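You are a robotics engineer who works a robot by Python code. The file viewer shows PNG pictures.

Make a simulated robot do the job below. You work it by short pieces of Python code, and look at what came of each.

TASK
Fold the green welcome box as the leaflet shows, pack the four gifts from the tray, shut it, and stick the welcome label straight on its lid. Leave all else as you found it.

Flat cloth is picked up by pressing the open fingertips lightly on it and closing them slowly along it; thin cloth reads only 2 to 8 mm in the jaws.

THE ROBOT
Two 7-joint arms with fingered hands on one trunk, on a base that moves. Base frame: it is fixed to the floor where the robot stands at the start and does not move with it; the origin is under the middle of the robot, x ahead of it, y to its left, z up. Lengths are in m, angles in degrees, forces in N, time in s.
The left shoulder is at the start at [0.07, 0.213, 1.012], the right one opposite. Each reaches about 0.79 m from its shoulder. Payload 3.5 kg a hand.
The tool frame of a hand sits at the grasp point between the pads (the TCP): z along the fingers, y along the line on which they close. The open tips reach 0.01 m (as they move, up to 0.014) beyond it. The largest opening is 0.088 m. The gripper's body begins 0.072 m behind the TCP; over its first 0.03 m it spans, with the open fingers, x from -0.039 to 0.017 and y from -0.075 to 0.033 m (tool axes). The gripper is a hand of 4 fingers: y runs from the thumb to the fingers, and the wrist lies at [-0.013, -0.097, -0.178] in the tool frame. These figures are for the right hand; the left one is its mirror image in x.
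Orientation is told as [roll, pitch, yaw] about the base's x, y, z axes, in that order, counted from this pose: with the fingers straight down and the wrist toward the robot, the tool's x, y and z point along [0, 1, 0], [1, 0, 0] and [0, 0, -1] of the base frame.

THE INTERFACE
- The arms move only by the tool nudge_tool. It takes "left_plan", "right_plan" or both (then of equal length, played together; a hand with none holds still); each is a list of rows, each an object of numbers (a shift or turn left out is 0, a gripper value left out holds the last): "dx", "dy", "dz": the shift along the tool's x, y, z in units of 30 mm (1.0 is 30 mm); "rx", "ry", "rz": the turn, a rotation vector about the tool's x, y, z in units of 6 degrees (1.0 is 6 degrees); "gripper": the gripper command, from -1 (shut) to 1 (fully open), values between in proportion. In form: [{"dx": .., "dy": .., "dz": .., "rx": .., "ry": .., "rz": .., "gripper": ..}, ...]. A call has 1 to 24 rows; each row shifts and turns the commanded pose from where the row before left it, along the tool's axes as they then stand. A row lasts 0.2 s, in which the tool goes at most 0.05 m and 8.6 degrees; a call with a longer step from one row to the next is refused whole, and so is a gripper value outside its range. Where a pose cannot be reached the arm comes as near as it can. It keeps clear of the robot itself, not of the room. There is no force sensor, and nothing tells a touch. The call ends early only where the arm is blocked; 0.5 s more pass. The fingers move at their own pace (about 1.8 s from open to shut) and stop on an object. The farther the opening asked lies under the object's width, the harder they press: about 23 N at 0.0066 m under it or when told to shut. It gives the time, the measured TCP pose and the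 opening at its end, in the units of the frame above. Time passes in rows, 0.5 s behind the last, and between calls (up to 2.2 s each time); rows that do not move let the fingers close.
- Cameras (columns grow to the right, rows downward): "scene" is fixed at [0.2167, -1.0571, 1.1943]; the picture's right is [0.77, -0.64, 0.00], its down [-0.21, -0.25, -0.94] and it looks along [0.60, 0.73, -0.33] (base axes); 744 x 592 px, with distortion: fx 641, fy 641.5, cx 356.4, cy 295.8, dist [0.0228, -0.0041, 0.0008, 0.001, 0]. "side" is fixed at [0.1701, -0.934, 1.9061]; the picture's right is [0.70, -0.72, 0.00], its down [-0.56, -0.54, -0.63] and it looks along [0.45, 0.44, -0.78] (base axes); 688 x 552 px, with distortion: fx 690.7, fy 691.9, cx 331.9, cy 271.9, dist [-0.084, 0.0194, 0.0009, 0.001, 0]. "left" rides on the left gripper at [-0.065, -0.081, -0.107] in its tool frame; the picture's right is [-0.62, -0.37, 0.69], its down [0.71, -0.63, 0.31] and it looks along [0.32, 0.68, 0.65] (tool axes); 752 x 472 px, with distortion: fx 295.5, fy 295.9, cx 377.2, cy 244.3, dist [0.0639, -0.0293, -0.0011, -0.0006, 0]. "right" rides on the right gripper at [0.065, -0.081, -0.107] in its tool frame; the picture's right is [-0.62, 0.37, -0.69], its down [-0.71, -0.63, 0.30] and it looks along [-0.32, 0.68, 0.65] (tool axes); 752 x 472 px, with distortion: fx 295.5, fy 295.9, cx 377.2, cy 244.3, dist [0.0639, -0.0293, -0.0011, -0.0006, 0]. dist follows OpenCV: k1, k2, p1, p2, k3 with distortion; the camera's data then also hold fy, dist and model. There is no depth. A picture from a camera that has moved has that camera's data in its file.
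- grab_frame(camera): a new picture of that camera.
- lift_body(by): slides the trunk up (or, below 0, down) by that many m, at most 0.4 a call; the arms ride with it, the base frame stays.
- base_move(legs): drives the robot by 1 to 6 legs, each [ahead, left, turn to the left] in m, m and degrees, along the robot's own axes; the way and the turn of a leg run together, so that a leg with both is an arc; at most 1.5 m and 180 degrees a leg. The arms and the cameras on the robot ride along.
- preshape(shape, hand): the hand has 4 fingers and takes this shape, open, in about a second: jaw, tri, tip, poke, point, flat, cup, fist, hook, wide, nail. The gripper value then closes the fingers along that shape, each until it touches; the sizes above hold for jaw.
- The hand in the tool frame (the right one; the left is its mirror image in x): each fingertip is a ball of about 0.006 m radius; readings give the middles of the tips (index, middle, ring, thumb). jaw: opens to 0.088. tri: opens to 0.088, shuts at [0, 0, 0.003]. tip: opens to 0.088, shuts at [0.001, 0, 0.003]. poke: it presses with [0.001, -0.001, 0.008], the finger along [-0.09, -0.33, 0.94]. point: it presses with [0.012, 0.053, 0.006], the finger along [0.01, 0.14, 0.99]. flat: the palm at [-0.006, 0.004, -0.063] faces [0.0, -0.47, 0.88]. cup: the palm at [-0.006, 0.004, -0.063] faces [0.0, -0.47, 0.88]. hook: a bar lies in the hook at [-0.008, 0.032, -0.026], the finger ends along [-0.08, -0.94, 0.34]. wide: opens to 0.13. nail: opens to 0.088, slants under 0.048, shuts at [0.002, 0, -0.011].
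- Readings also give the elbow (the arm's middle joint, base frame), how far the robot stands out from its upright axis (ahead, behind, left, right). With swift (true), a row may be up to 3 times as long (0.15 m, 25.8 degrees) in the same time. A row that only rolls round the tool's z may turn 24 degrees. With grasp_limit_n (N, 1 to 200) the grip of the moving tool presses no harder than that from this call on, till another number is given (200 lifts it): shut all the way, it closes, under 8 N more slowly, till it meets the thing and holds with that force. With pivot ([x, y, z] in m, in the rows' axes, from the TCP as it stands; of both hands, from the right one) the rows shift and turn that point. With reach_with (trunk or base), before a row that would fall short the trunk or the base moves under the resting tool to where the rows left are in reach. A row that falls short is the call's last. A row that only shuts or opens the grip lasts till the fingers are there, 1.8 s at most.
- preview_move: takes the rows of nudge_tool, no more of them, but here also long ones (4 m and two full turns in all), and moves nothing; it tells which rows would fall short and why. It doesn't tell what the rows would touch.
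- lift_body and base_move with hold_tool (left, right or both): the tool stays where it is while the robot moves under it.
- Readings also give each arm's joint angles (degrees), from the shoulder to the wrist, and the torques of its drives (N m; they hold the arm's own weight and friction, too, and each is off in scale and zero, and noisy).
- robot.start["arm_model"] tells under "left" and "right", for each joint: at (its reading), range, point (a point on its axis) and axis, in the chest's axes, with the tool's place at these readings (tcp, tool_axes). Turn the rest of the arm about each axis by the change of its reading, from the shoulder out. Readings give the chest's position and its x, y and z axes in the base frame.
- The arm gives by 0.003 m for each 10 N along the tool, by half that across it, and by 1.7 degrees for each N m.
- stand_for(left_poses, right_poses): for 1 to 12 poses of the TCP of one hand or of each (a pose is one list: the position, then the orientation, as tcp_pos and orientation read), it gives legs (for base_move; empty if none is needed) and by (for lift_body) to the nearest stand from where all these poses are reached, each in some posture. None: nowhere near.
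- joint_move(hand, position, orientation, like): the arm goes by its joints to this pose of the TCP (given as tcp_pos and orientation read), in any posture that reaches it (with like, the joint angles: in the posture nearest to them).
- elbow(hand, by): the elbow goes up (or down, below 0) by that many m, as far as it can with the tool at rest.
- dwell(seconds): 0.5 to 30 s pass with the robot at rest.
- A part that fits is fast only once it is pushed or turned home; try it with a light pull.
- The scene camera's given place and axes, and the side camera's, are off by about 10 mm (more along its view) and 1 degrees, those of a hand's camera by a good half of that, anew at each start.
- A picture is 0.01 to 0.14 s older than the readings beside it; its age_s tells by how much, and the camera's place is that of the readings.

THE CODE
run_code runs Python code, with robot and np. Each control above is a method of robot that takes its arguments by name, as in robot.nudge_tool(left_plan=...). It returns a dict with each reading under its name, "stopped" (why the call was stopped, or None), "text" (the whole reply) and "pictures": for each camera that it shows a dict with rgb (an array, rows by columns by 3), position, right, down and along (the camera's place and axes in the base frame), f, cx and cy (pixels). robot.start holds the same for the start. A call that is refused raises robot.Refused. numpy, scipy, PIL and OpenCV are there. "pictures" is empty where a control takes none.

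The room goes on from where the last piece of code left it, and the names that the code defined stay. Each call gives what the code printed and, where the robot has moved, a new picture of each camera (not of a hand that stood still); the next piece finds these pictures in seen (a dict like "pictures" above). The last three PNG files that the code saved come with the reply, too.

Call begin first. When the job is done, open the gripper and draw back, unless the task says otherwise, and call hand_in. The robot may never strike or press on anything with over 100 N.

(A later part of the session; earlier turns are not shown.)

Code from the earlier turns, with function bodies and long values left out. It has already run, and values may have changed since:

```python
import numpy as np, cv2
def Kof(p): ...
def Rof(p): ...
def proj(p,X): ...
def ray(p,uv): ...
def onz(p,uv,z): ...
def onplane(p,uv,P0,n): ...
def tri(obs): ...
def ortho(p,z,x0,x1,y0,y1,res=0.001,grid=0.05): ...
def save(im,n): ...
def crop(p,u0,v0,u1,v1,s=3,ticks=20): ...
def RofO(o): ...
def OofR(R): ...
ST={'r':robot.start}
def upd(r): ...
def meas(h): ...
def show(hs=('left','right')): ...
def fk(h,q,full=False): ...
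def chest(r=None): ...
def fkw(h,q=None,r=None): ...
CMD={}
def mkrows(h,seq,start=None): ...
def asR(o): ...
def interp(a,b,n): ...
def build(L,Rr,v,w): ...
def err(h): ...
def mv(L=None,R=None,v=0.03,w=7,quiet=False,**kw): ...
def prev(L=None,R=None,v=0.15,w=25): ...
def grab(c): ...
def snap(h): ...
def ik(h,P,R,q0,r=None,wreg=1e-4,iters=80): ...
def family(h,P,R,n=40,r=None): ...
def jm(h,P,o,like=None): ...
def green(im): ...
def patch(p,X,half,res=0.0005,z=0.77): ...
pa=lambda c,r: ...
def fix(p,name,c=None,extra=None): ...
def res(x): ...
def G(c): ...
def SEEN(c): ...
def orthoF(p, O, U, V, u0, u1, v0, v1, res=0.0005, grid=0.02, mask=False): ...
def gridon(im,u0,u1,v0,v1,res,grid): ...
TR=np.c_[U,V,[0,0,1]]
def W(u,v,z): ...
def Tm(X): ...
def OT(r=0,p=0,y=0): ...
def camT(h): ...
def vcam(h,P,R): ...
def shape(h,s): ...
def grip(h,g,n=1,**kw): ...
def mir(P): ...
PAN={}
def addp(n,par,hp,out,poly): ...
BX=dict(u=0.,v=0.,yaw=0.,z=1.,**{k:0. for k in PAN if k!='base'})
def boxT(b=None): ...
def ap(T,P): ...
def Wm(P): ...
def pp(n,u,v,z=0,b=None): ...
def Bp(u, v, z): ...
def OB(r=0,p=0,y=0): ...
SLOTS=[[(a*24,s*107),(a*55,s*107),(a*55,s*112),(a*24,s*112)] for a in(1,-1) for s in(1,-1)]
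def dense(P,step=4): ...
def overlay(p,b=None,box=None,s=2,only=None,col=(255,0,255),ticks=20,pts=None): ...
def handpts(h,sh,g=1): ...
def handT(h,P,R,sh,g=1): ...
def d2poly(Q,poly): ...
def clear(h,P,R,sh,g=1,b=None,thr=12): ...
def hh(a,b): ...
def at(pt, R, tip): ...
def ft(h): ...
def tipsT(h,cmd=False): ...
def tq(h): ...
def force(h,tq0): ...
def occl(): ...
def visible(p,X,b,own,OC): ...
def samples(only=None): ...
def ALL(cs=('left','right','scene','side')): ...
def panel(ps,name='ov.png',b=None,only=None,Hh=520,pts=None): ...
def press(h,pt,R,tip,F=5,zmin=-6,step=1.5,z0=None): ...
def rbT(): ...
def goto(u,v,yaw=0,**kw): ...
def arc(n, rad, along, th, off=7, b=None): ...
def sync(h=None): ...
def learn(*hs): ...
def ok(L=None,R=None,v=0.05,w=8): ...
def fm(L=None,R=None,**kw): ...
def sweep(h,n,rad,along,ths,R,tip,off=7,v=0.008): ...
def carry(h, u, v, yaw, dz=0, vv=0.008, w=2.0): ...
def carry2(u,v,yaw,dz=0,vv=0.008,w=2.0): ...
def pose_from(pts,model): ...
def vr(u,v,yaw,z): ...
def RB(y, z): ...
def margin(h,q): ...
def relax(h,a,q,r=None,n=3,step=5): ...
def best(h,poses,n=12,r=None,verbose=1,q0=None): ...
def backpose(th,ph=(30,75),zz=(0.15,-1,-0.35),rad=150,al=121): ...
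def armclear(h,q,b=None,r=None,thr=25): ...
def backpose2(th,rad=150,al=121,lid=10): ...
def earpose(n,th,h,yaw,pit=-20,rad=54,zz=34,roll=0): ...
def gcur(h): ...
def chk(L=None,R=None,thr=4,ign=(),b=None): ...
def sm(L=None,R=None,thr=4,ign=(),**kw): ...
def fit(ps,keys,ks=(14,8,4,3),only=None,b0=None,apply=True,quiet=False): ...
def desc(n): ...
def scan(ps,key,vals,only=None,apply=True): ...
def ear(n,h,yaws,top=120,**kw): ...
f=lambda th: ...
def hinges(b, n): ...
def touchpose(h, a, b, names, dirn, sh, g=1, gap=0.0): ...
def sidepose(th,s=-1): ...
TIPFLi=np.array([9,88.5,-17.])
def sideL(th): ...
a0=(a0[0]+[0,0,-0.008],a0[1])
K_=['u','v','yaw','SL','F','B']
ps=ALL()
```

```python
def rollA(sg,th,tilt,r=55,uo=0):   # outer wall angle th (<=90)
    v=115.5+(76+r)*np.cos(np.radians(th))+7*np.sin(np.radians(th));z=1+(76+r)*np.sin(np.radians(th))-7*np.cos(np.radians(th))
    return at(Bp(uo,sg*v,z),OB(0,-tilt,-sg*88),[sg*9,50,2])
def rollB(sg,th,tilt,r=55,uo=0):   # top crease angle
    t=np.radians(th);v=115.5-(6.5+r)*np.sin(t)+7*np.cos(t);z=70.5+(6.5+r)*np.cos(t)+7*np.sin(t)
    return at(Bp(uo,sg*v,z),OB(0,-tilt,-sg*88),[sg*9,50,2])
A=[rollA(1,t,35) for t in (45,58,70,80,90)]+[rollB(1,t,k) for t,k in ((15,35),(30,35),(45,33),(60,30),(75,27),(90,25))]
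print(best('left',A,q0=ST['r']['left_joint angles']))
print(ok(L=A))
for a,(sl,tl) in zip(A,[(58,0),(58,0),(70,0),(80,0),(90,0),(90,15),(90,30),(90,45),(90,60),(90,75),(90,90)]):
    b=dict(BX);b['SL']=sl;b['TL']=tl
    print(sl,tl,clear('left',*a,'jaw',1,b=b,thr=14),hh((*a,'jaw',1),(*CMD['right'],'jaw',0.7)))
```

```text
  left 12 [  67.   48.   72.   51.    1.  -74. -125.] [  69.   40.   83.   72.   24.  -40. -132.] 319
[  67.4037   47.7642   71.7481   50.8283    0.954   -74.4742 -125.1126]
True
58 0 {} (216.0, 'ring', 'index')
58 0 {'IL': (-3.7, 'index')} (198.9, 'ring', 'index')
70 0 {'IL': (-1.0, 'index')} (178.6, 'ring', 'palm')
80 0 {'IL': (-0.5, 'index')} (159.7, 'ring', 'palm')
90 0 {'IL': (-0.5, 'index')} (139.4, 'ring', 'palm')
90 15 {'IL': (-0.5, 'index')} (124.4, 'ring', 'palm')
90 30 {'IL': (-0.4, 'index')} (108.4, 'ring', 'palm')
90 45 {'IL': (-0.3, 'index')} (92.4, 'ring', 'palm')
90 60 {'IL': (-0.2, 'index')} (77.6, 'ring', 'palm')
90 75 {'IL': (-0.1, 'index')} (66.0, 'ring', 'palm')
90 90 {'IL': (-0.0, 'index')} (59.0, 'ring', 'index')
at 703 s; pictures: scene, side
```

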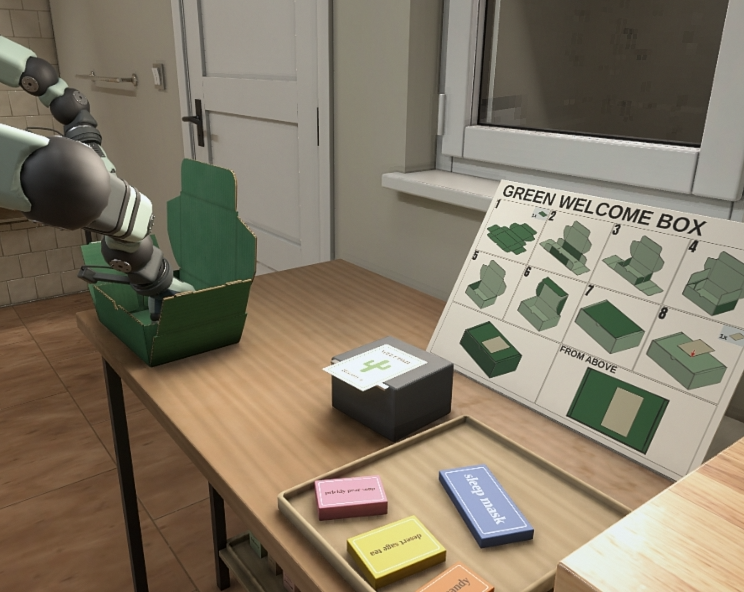

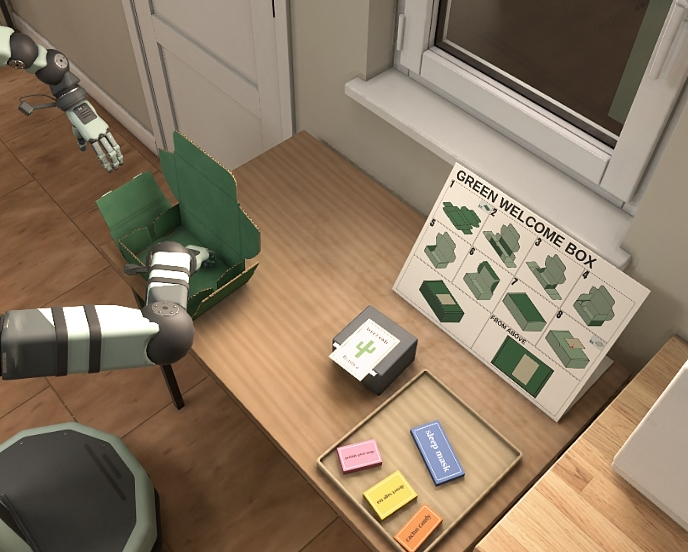

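```python
def rollA(sg,th,tilt,r=55,uo=0):
    v=115.5+(76+r)*np.cos(np.radians(th))+7*np.sin(np.radians(th));z=1+(76+r)*np.sin(np.radians(th))-7*np.cos(np.radians(th))
    return at(Bp(uo,sg*v,z),OB(0,-tilt,-sg*90),[sg*9,50,2])
def rollB(sg,th,tilt,r=55,uo=0):
    t=np.radians(th);v=115.5-(6.5+r)*np.sin(t)+7*np.cos(t);z=70.5+(6.5+r)*np.cos(t)+7*np.sin(t)
    return at(Bp(uo,sg*v,z),OB(0,-tilt,-sg*90),[sg*9,50,2])
sm(L=[at(Bp(0,240,160),OB(0,-20,-90),[9,50,2]),rollA(1,48,35)])
t0L=tq('left')
mv(L=[rollA(1,t,35) for t in (58,66,74,82,90)],v=0.008,quiet=True);print(force('left',t0L))
mv(L=[rollB(1,t,k) for t,k in ((10,35),(20,35),(30,35),(45,33))],v=0.006,quiet=True);print(force('left',t0L))
BX['SL']=90;BX['TL']=45
ps=ALL();panel(ps)
save(np.hstack([ps[0]['rgb'],ps[1]['rgb']]),'h.png')
```

```text
left [0.6113, 0.188, 0.8281] [-0.3, -34.9, -90.6] gap 0.0871 err mm [-0.7  0.3 -1.3] deg [0.1 0.2 0.2]
[-1.1124  3.3695 -0.8294]
[-1.0436  4.4524  0.679 ]
at 712 s; pictures: scene, left, side, ov.png, h.png
```

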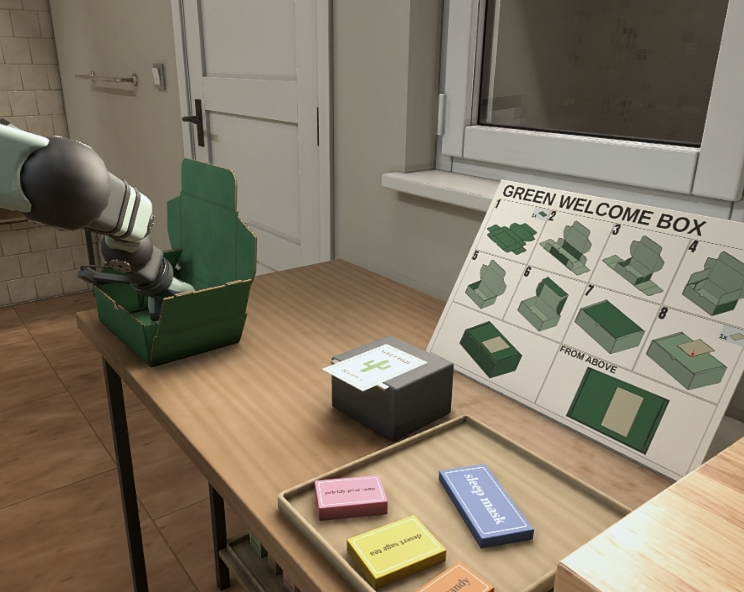

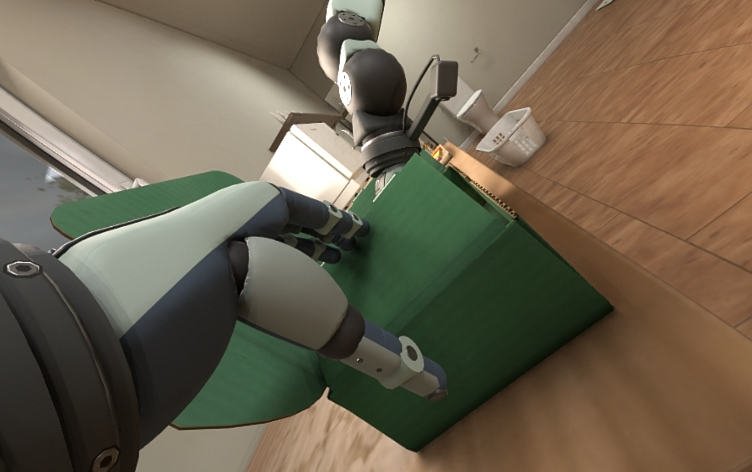

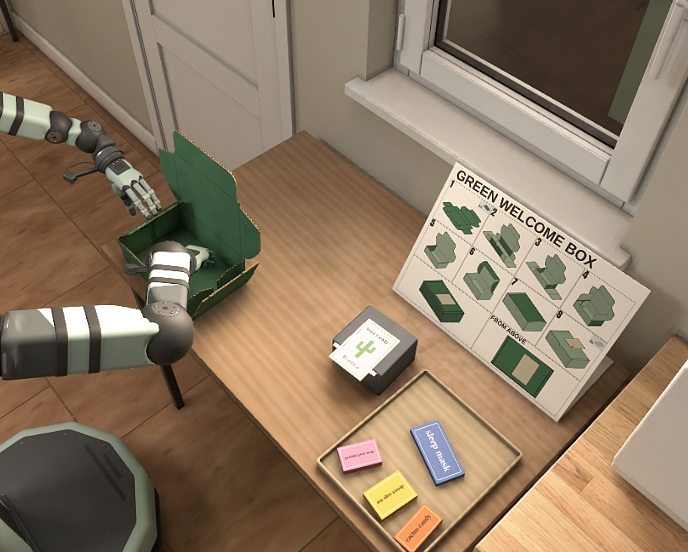

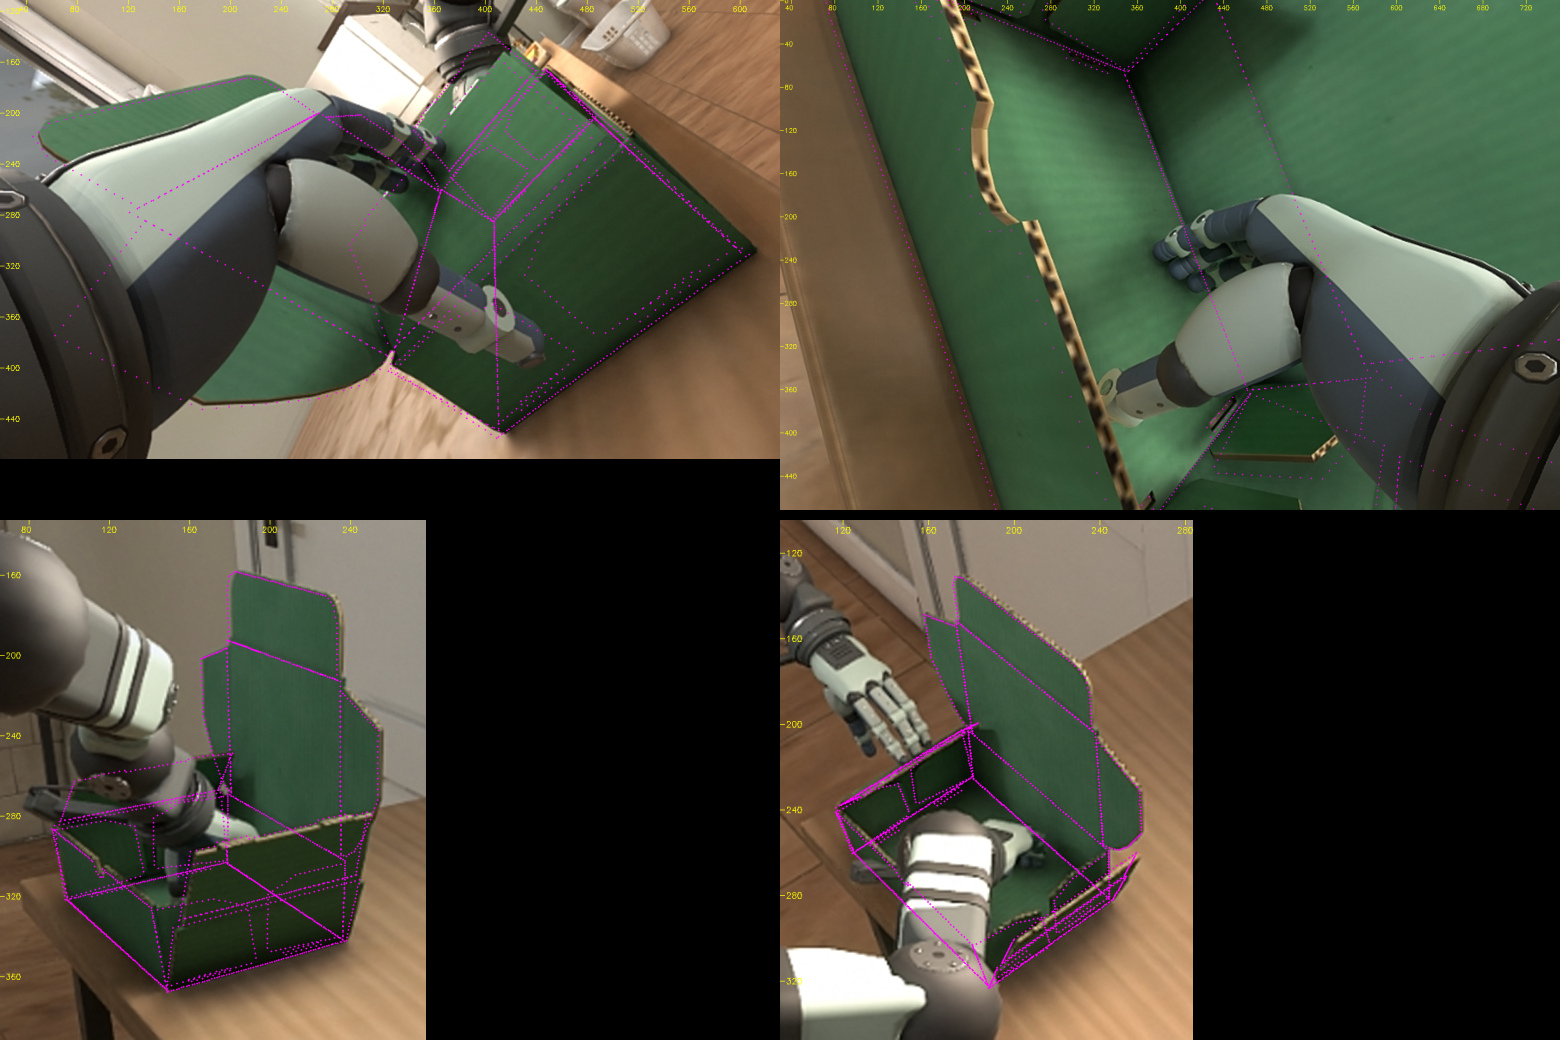

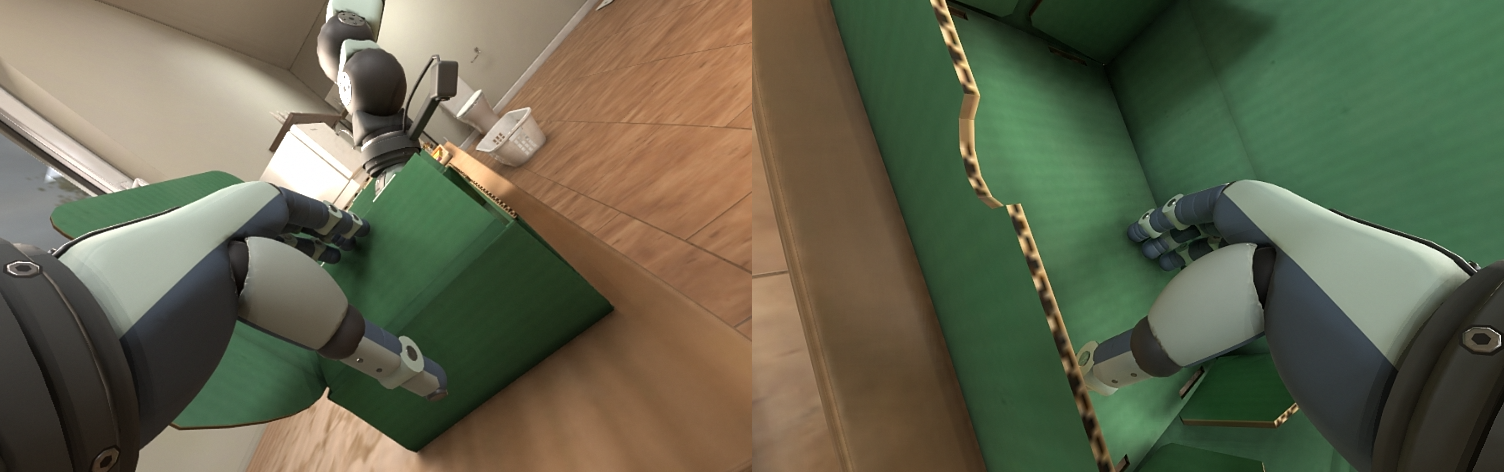

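```python
mv(L=[rollB(1,t,k) for t,k in ((60,30),(75,27),(90,25))],v=0.006,quiet=True);print(force('left',t0L))
BX['SL']=90;BX['TL']=90
ps=ALL();panel(ps)
save(crop(ps[0],300,100,700,472,s=3),'h.png')
print(ft('left'))
```

```text
[-0.969   3.9432  1.7666]
[[ -4.9  48.9   1.9]
 [  8.9  49.6   2.4]
 [ 23.8  51.3   0.4]
 [  0.3 -50.5   0.8]]
at 714 s; pictures: scene, left, side, ov.png, h.png
```

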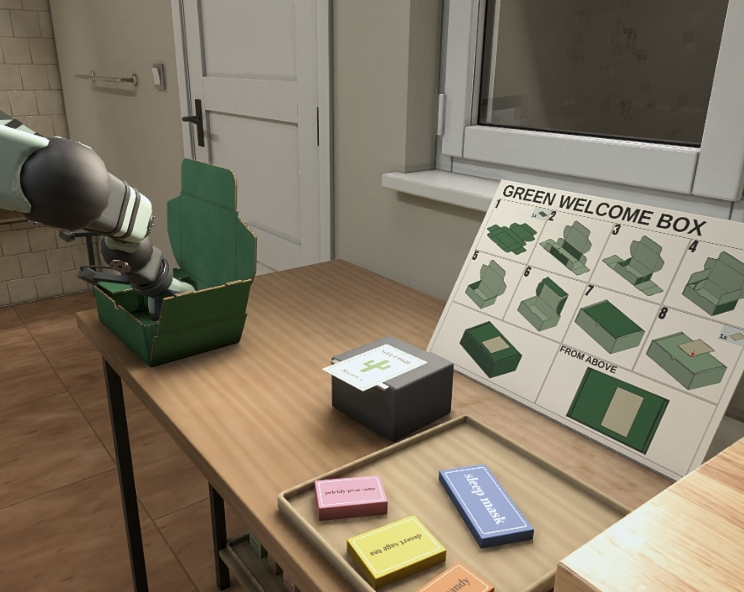

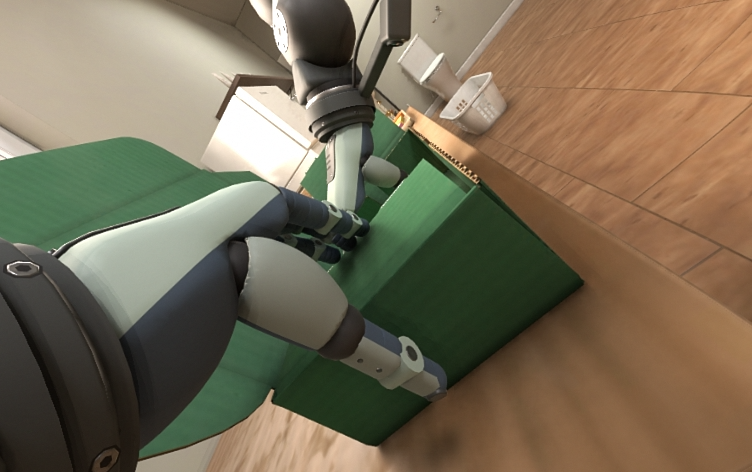

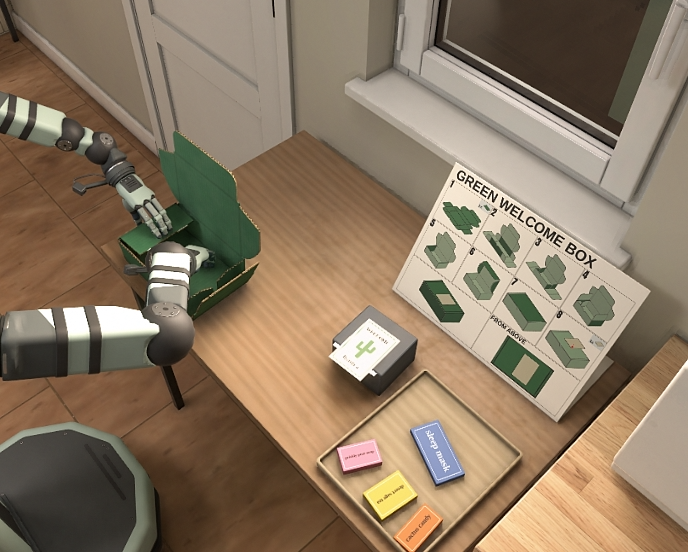

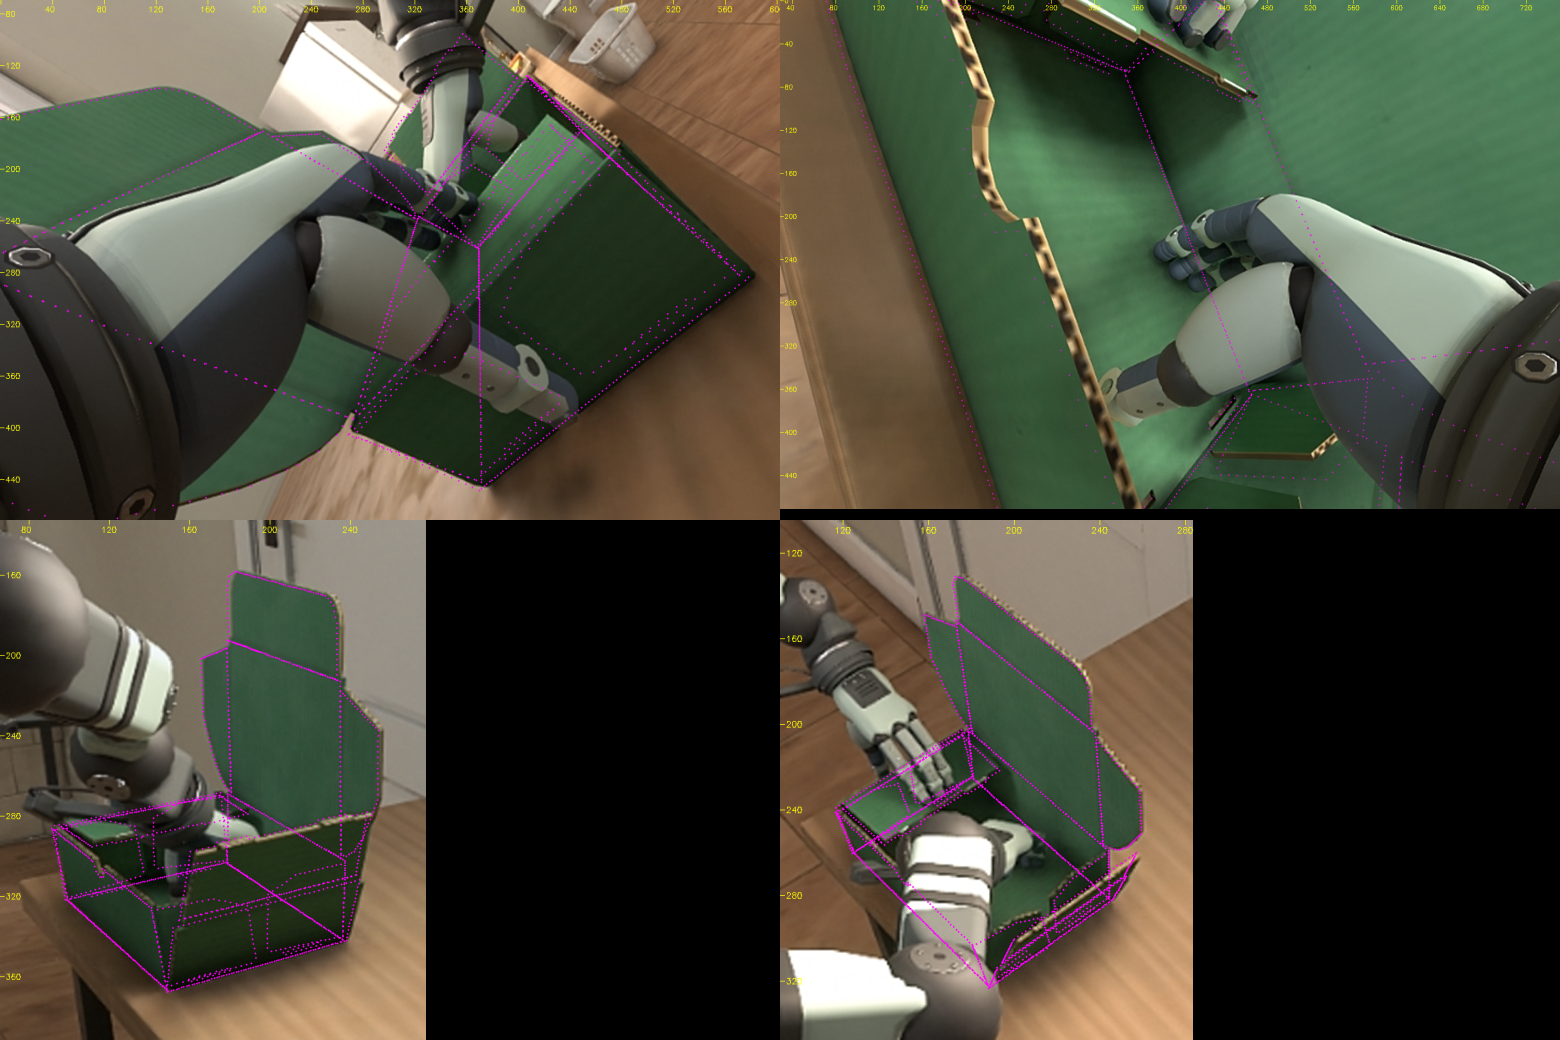

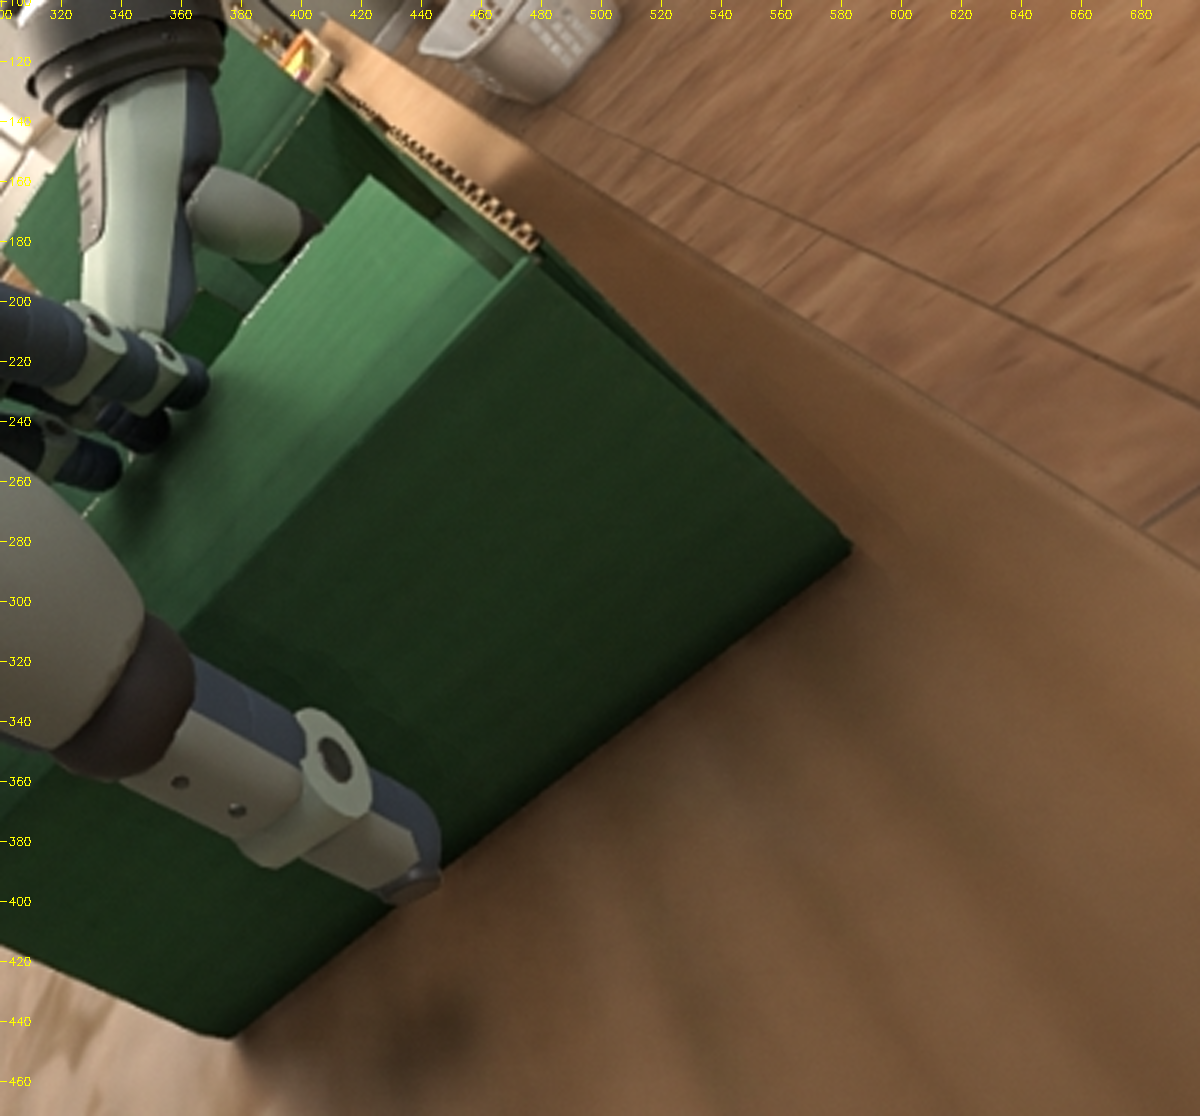

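```python
def pinchpose(sg,F,T,uo=0):
    F=np.array(F,float);T=np.array(T,float);d=F-T;D=np.linalg.norm(d);tilt=np.degrees(np.arctan2(d[1],-d[0]));t=np.clip((D-13)/87,0,1)
    m=(F+T)/2;P,R=at(Bp(uo,sg*m[0],m[1]),OB(0,-tilt,-sg*90),[sg*6,0,2+3.5*np.sin(np.pi*t)])
    return (P,R,float(2*t-1))
CS=[((54,72),(135,38)),((54,64),(127,40)),((55.5,56),(124.5,40)),((58,49),(123.5,38)),((61,42.5),(123,36)),((65,36.5),(123,34)),((70,31),(122.5,30)),((75.4,26.4),(122.5,27))]
for c in CS:
    a=pinchpose(1,*c);mv(L=[a,a],v=0.006,quiet=True,grasp_limit_n=15)
    tp=tipsT('left');Bi=np.linalg.inv(boxT()['base']);q=ap(Bi,tp)
    print(c,'gap',ST['r']['left_finger_gap'],'mid',np.round(q[1],1),'thumb',np.round(q[3],1),np.round(force('left',t0L),1))
BX['TL']=80;BX['IL']=70
ps=ALL();panel(ps)
save(np.hstack([ps[0]['rgb'],ps[1]['rgb']]),'h.png')
```

```text
((54, 72), (135, 38)) gap 0.0759 mid [ 3.5 59.3 68.5] thumb [ -4.4 123.2  40.2] [-1.   3.9  0.2]
((54, 64), (127, 40)) gap 0.0646 mid [ 5.3 53.2 63.2] thumb [ -4.4 128.2  39.9] [-2.1  3.1  1.7]
((55.5, 56), (124.5, 40)) gap 0.0604 mid [ 5.4 55.5 56.2] thumb [ -4.5 125.   40. ] [-1.3  2.9  1.7]
((58, 49), (123.5, 38)) gap 0.0521 mid [ 6.9 59.1 49.8] thumb [ -3.8 123.5  40.5] [-1.7  4.2  2.3]
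((61, 42.5), (123, 36)) gap 0.0487 mid [ 4.  61.8 43.7] thumb [ -5.6 123.8  38.3] [-1.9  3.9  3.7]
((65, 36.5), (123, 34)) gap 0.0437 mid [ 4.2 65.8 39.6] thumb [ -4.6 123.1  36.7] [-1.2  4.4  3.3]
((70, 31), (122.5, 30)) gap 0.0366 mid [ 6.1 72.5 33.4] thumb [ -4.3 123.1  33.1] [-2.1  5.7  4. ]
((75.4, 26.4), (122.5, 27)) gap 0.0327 mid [ 5.3 80.2 29.1] thumb [ -5.4 122.5  29.6] [-2.1  7.3  5.1]
at 723 s; pictures: scene, left, side, ov.png, h.png
```

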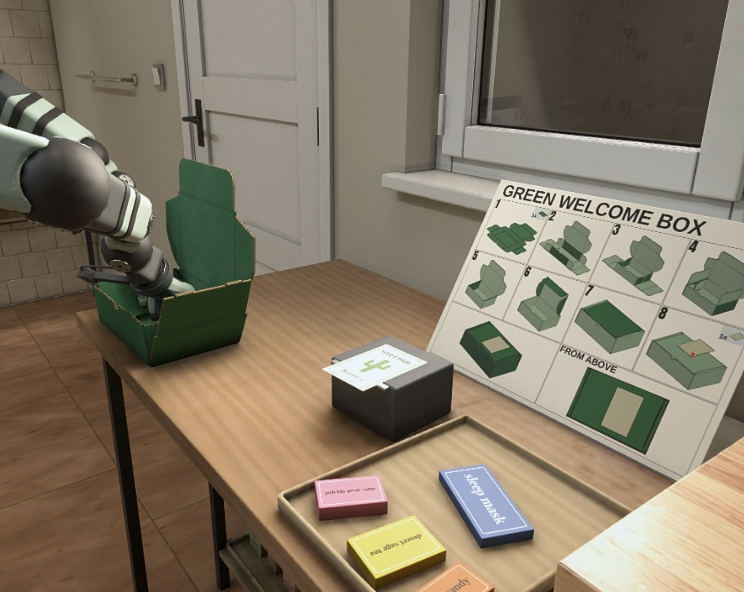

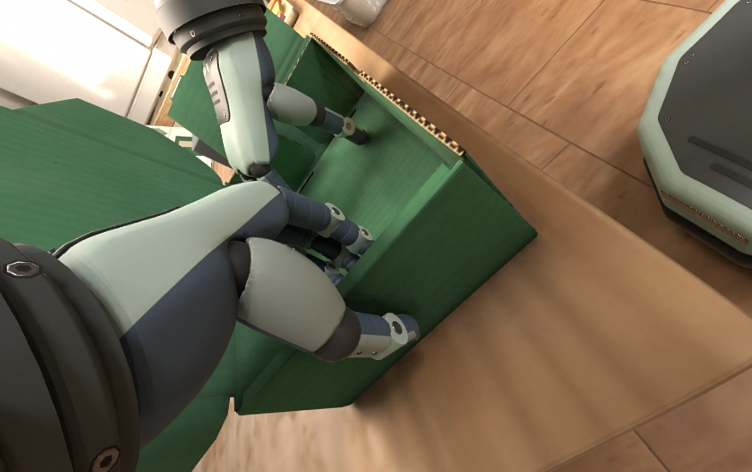

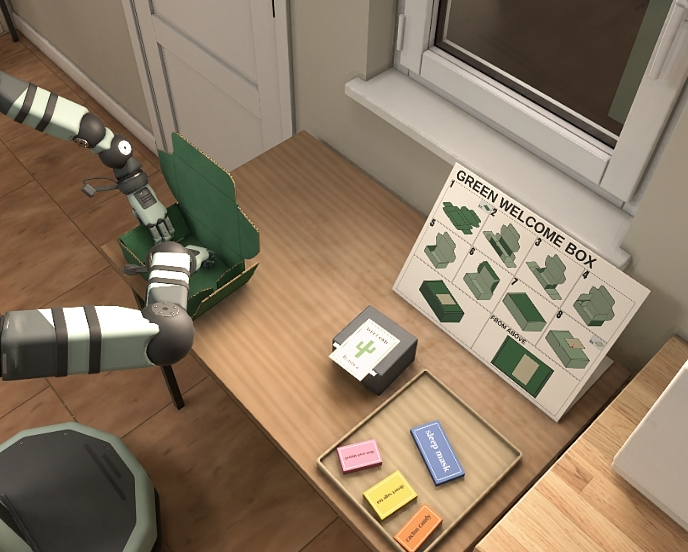

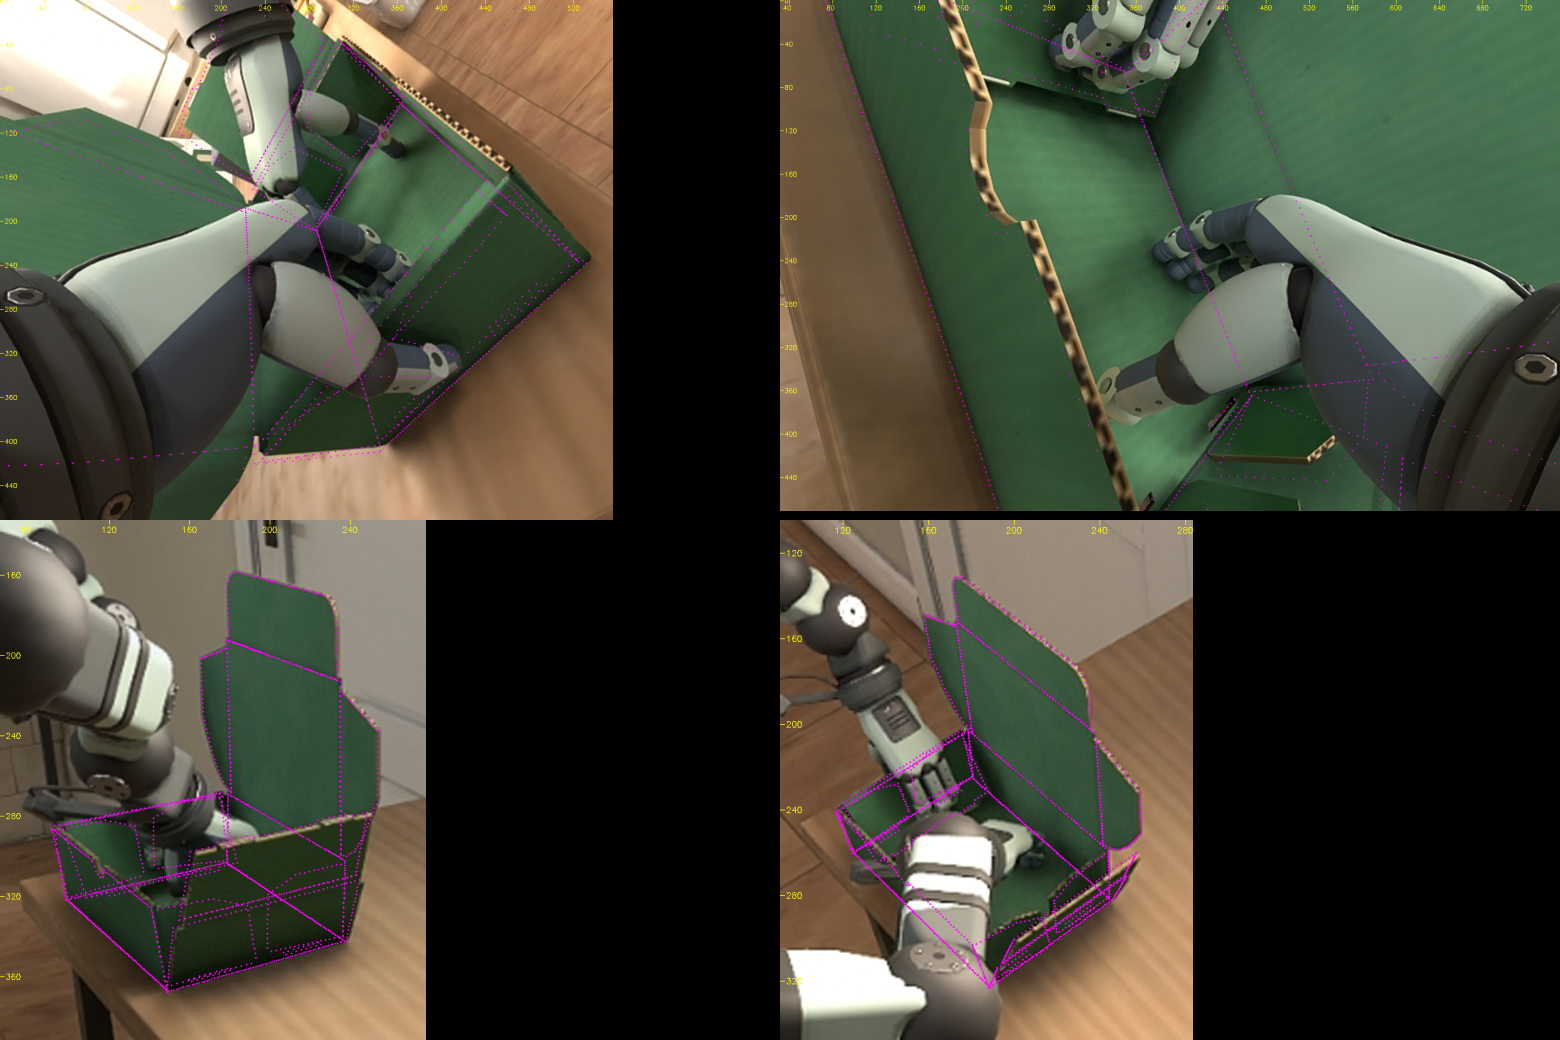

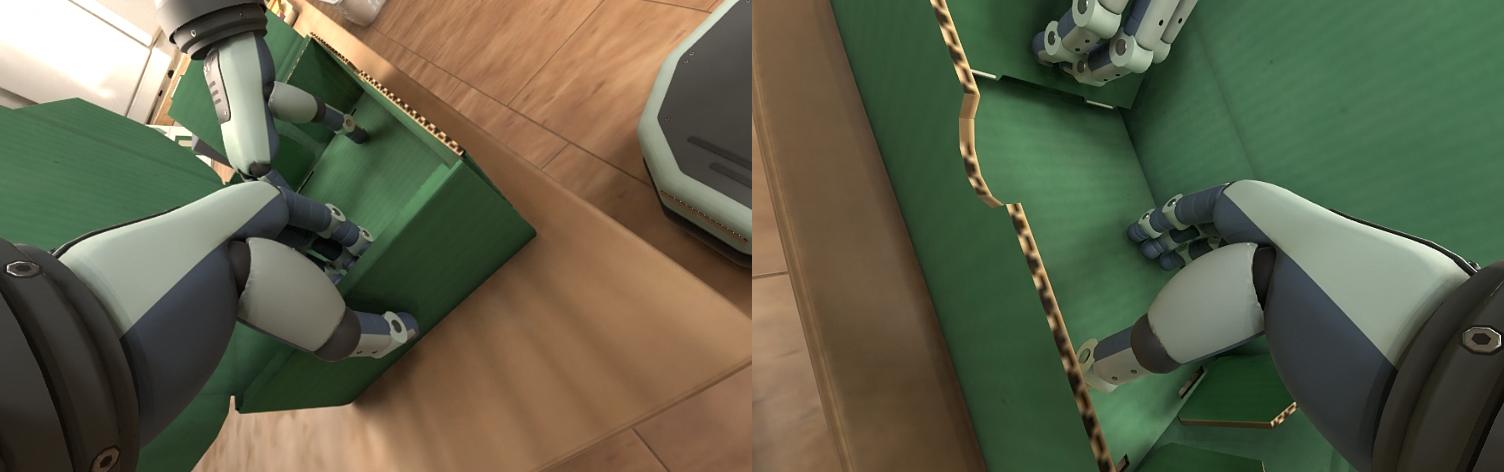

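```python
def rep(h,t0):
    q=ap(np.linalg.inv(boxT()['base']),tipsT(h));print('gap',ST['r'][h+'_finger_gap'],'tips',np.round(q,1).tolist(),np.round(force(h,t0),1))
CS2=[((81,23.5),(122.5,24)),((87,21.5),(122.5,22)),((93,20.5),(122.5,21)),((98,20),(122.5,20.5))]
for c in CS2:
    a=pinchpose(1,*c);mv(L=[a,a],v=0.004,quiet=True,grasp_limit_n=15);rep('left',t0L)
p1=G('right')
a=pinchpose(1,(102,20),(122.5,20));mv(L=[a,(a[0],a[1],-1.0)],v=0.004,quiet=True);grip('left',-1);rep('left',t0L)
BX['TL']=90;BX['IL']=90
ps=ALL();panel(ps)
save(np.vstack([crop(p1,180,0,480,130,s=4),crop(ps[1],180,0,480,130,s=4)]),'h.png')
```

```text
gap 0.0271 tips [[-8.7, 86.2, 24.8], [5.5, 84.2, 23.8], [18.5, 86.5, 27.5], [-4.1, 121.5, 25.7]] [-0.9  5.3  3.4]
gap 0.0237 tips [[-10.3, 88.8, 22.9], [4.8, 87.9, 24.4], [17.8, 88.8, 25.5], [-3.9, 121.4, 24.2]] [-1.4  3.4  4.4]
gap 0.0225 tips [[-10.0, 90.6, 22.2], [4.1, 89.0, 21.9], [17.9, 90.7, 25.1], [-3.8, 121.0, 23.8]] [-0.7  0.8  5.5]
gap 0.022 tips [[-10.1, 91.0, 22.1], [4.0, 89.4, 21.8], [17.8, 91.1, 25.1], [-3.9, 121.4, 23.7]] [ 0.5 -2.4  6. ]
gap 0.0219 tips [[-10.5, 92.2, 22.9], [4.8, 89.9, 23.9], [18.0, 92.0, 26.4], [-4.0, 123.4, 24.5]] [ 0.  -4.6  7.7]
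at 728 s; pictures: scene, left, side, ov.png, h.png
```

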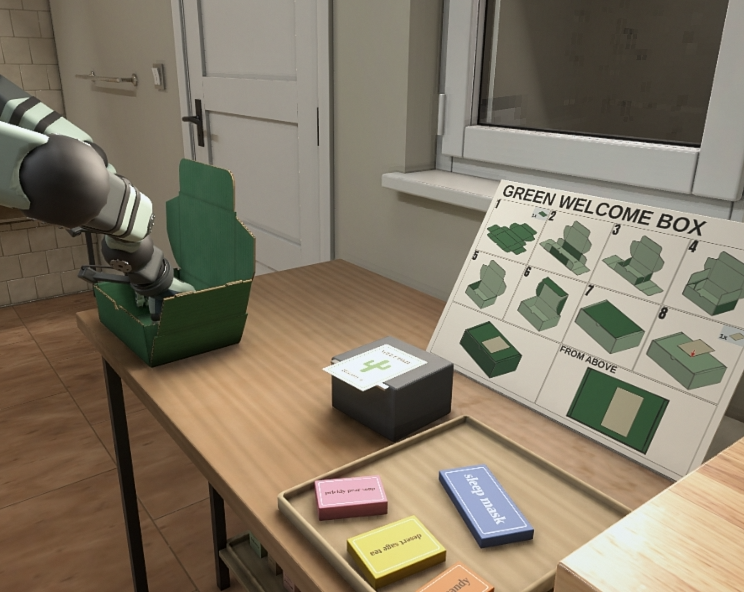

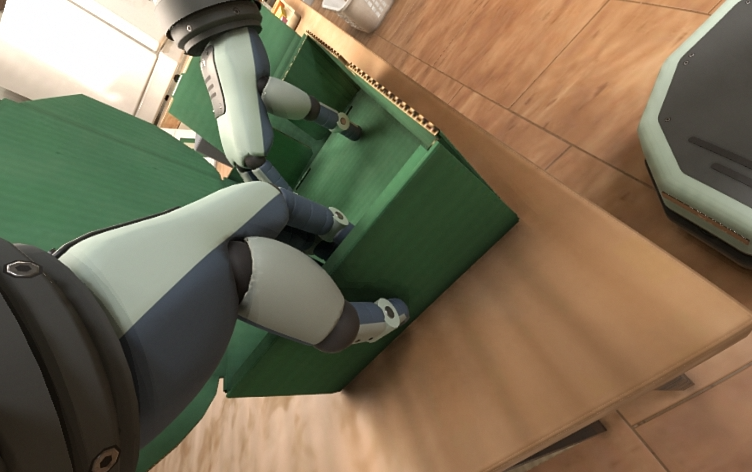

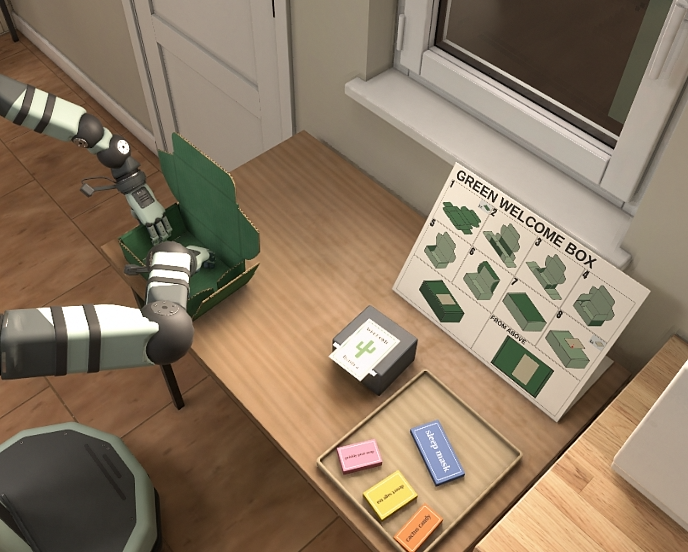

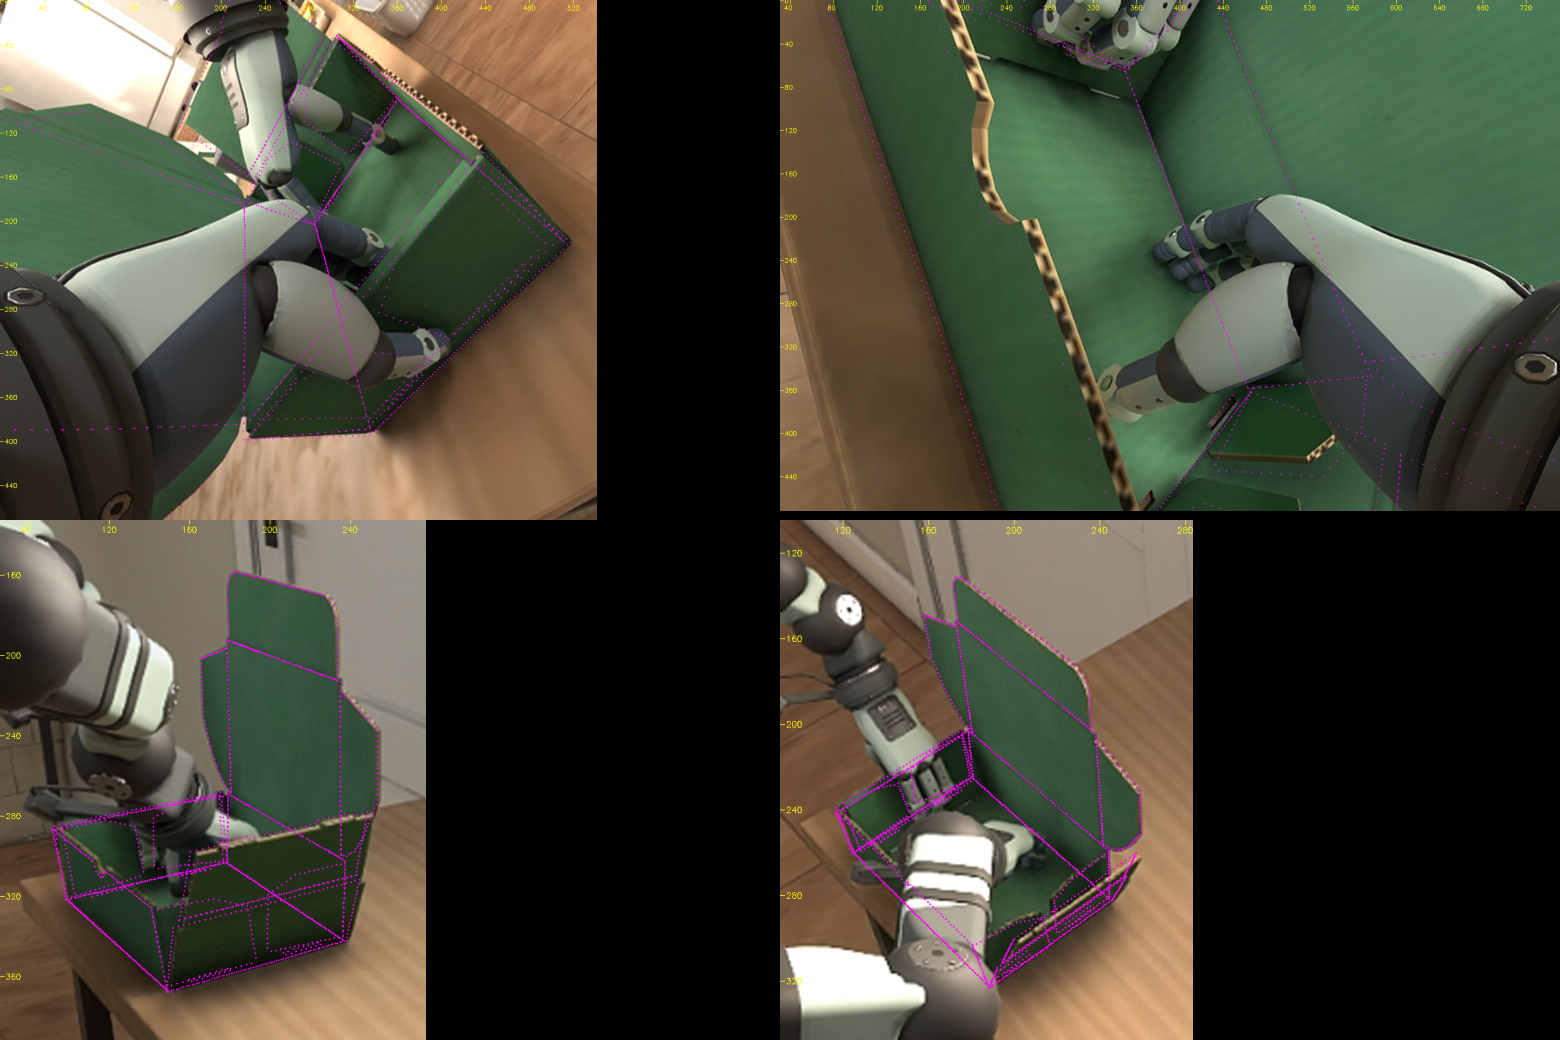

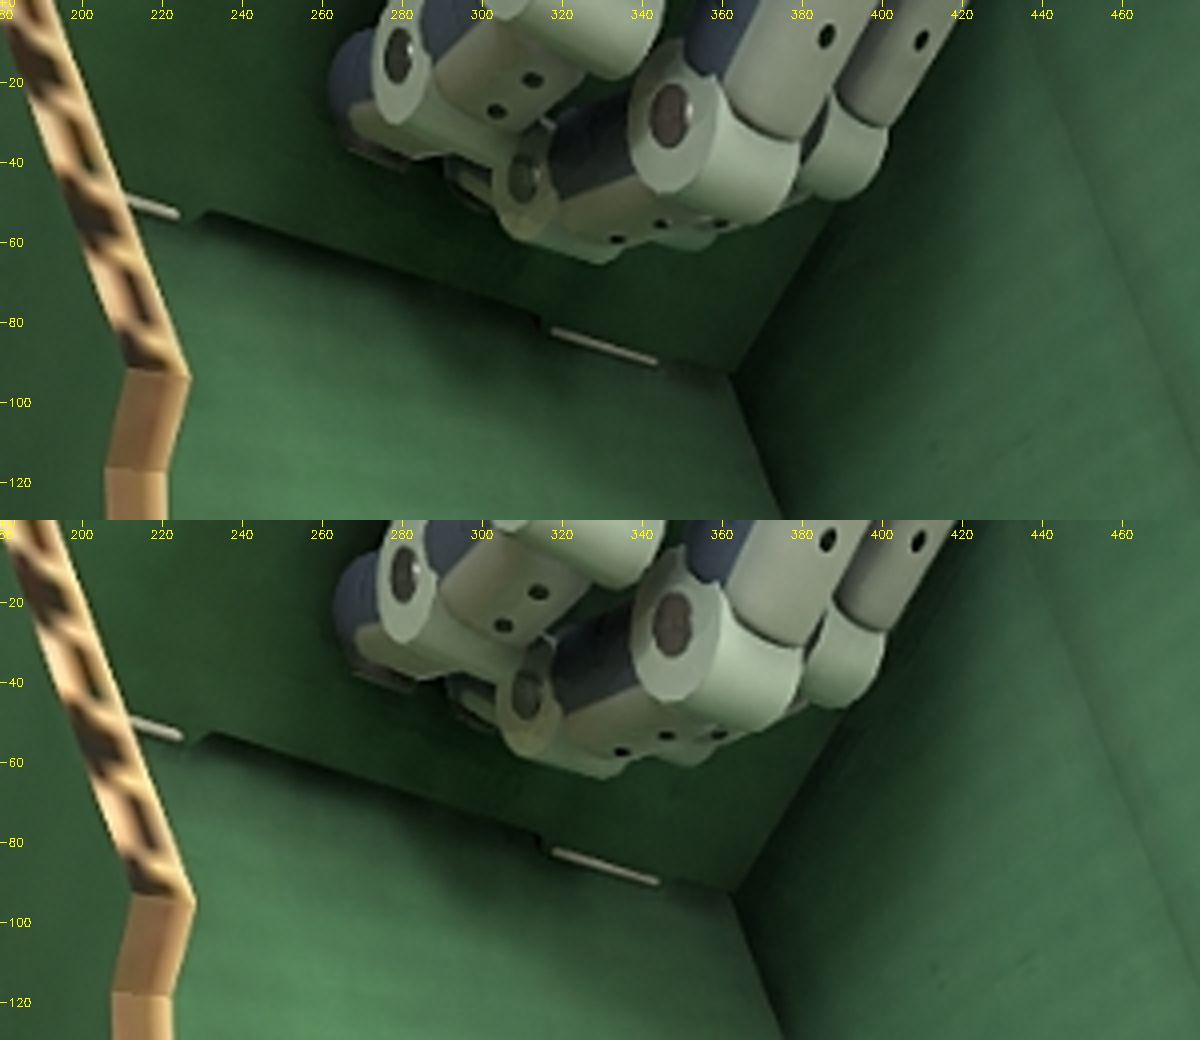

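```python
a=pinchpose(1,(99,23),(119.5,23));mv(L=[(a[0],a[1],-1.0)]*2,v=0.002,quiet=True,grasp_limit_n=15);rep('left',t0L)
p1=G('right')
mv(L=[(a[0],a[1],-1.0)]*5,v=0.002,quiet=True,grasp_limit_n=30);rep('left',t0L)
ps=ALL();panel(ps)
save(np.vstack([crop(p1,180,0,480,130,s=4),crop(ps[1],180,0,480,130,s=4)]),'h.png')
```

```text
gap 0.0215 tips [[-10.5, 91.8, 23.3], [4.8, 89.5, 24.2], [18.0, 91.6, 26.8], [-4.0, 123.0, 25.0]] [-0.4 -1.1  3.3]
gap 0.0181 tips [[-9.2, 96.1, 21.5], [3.9, 95.2, 23.6], [18.0, 94.5, 25.9], [-4.0, 121.6, 23.5]] [-0.1  0.   2. ]
at 732 s; pictures: scene, left, side, ov.png, h.png
```

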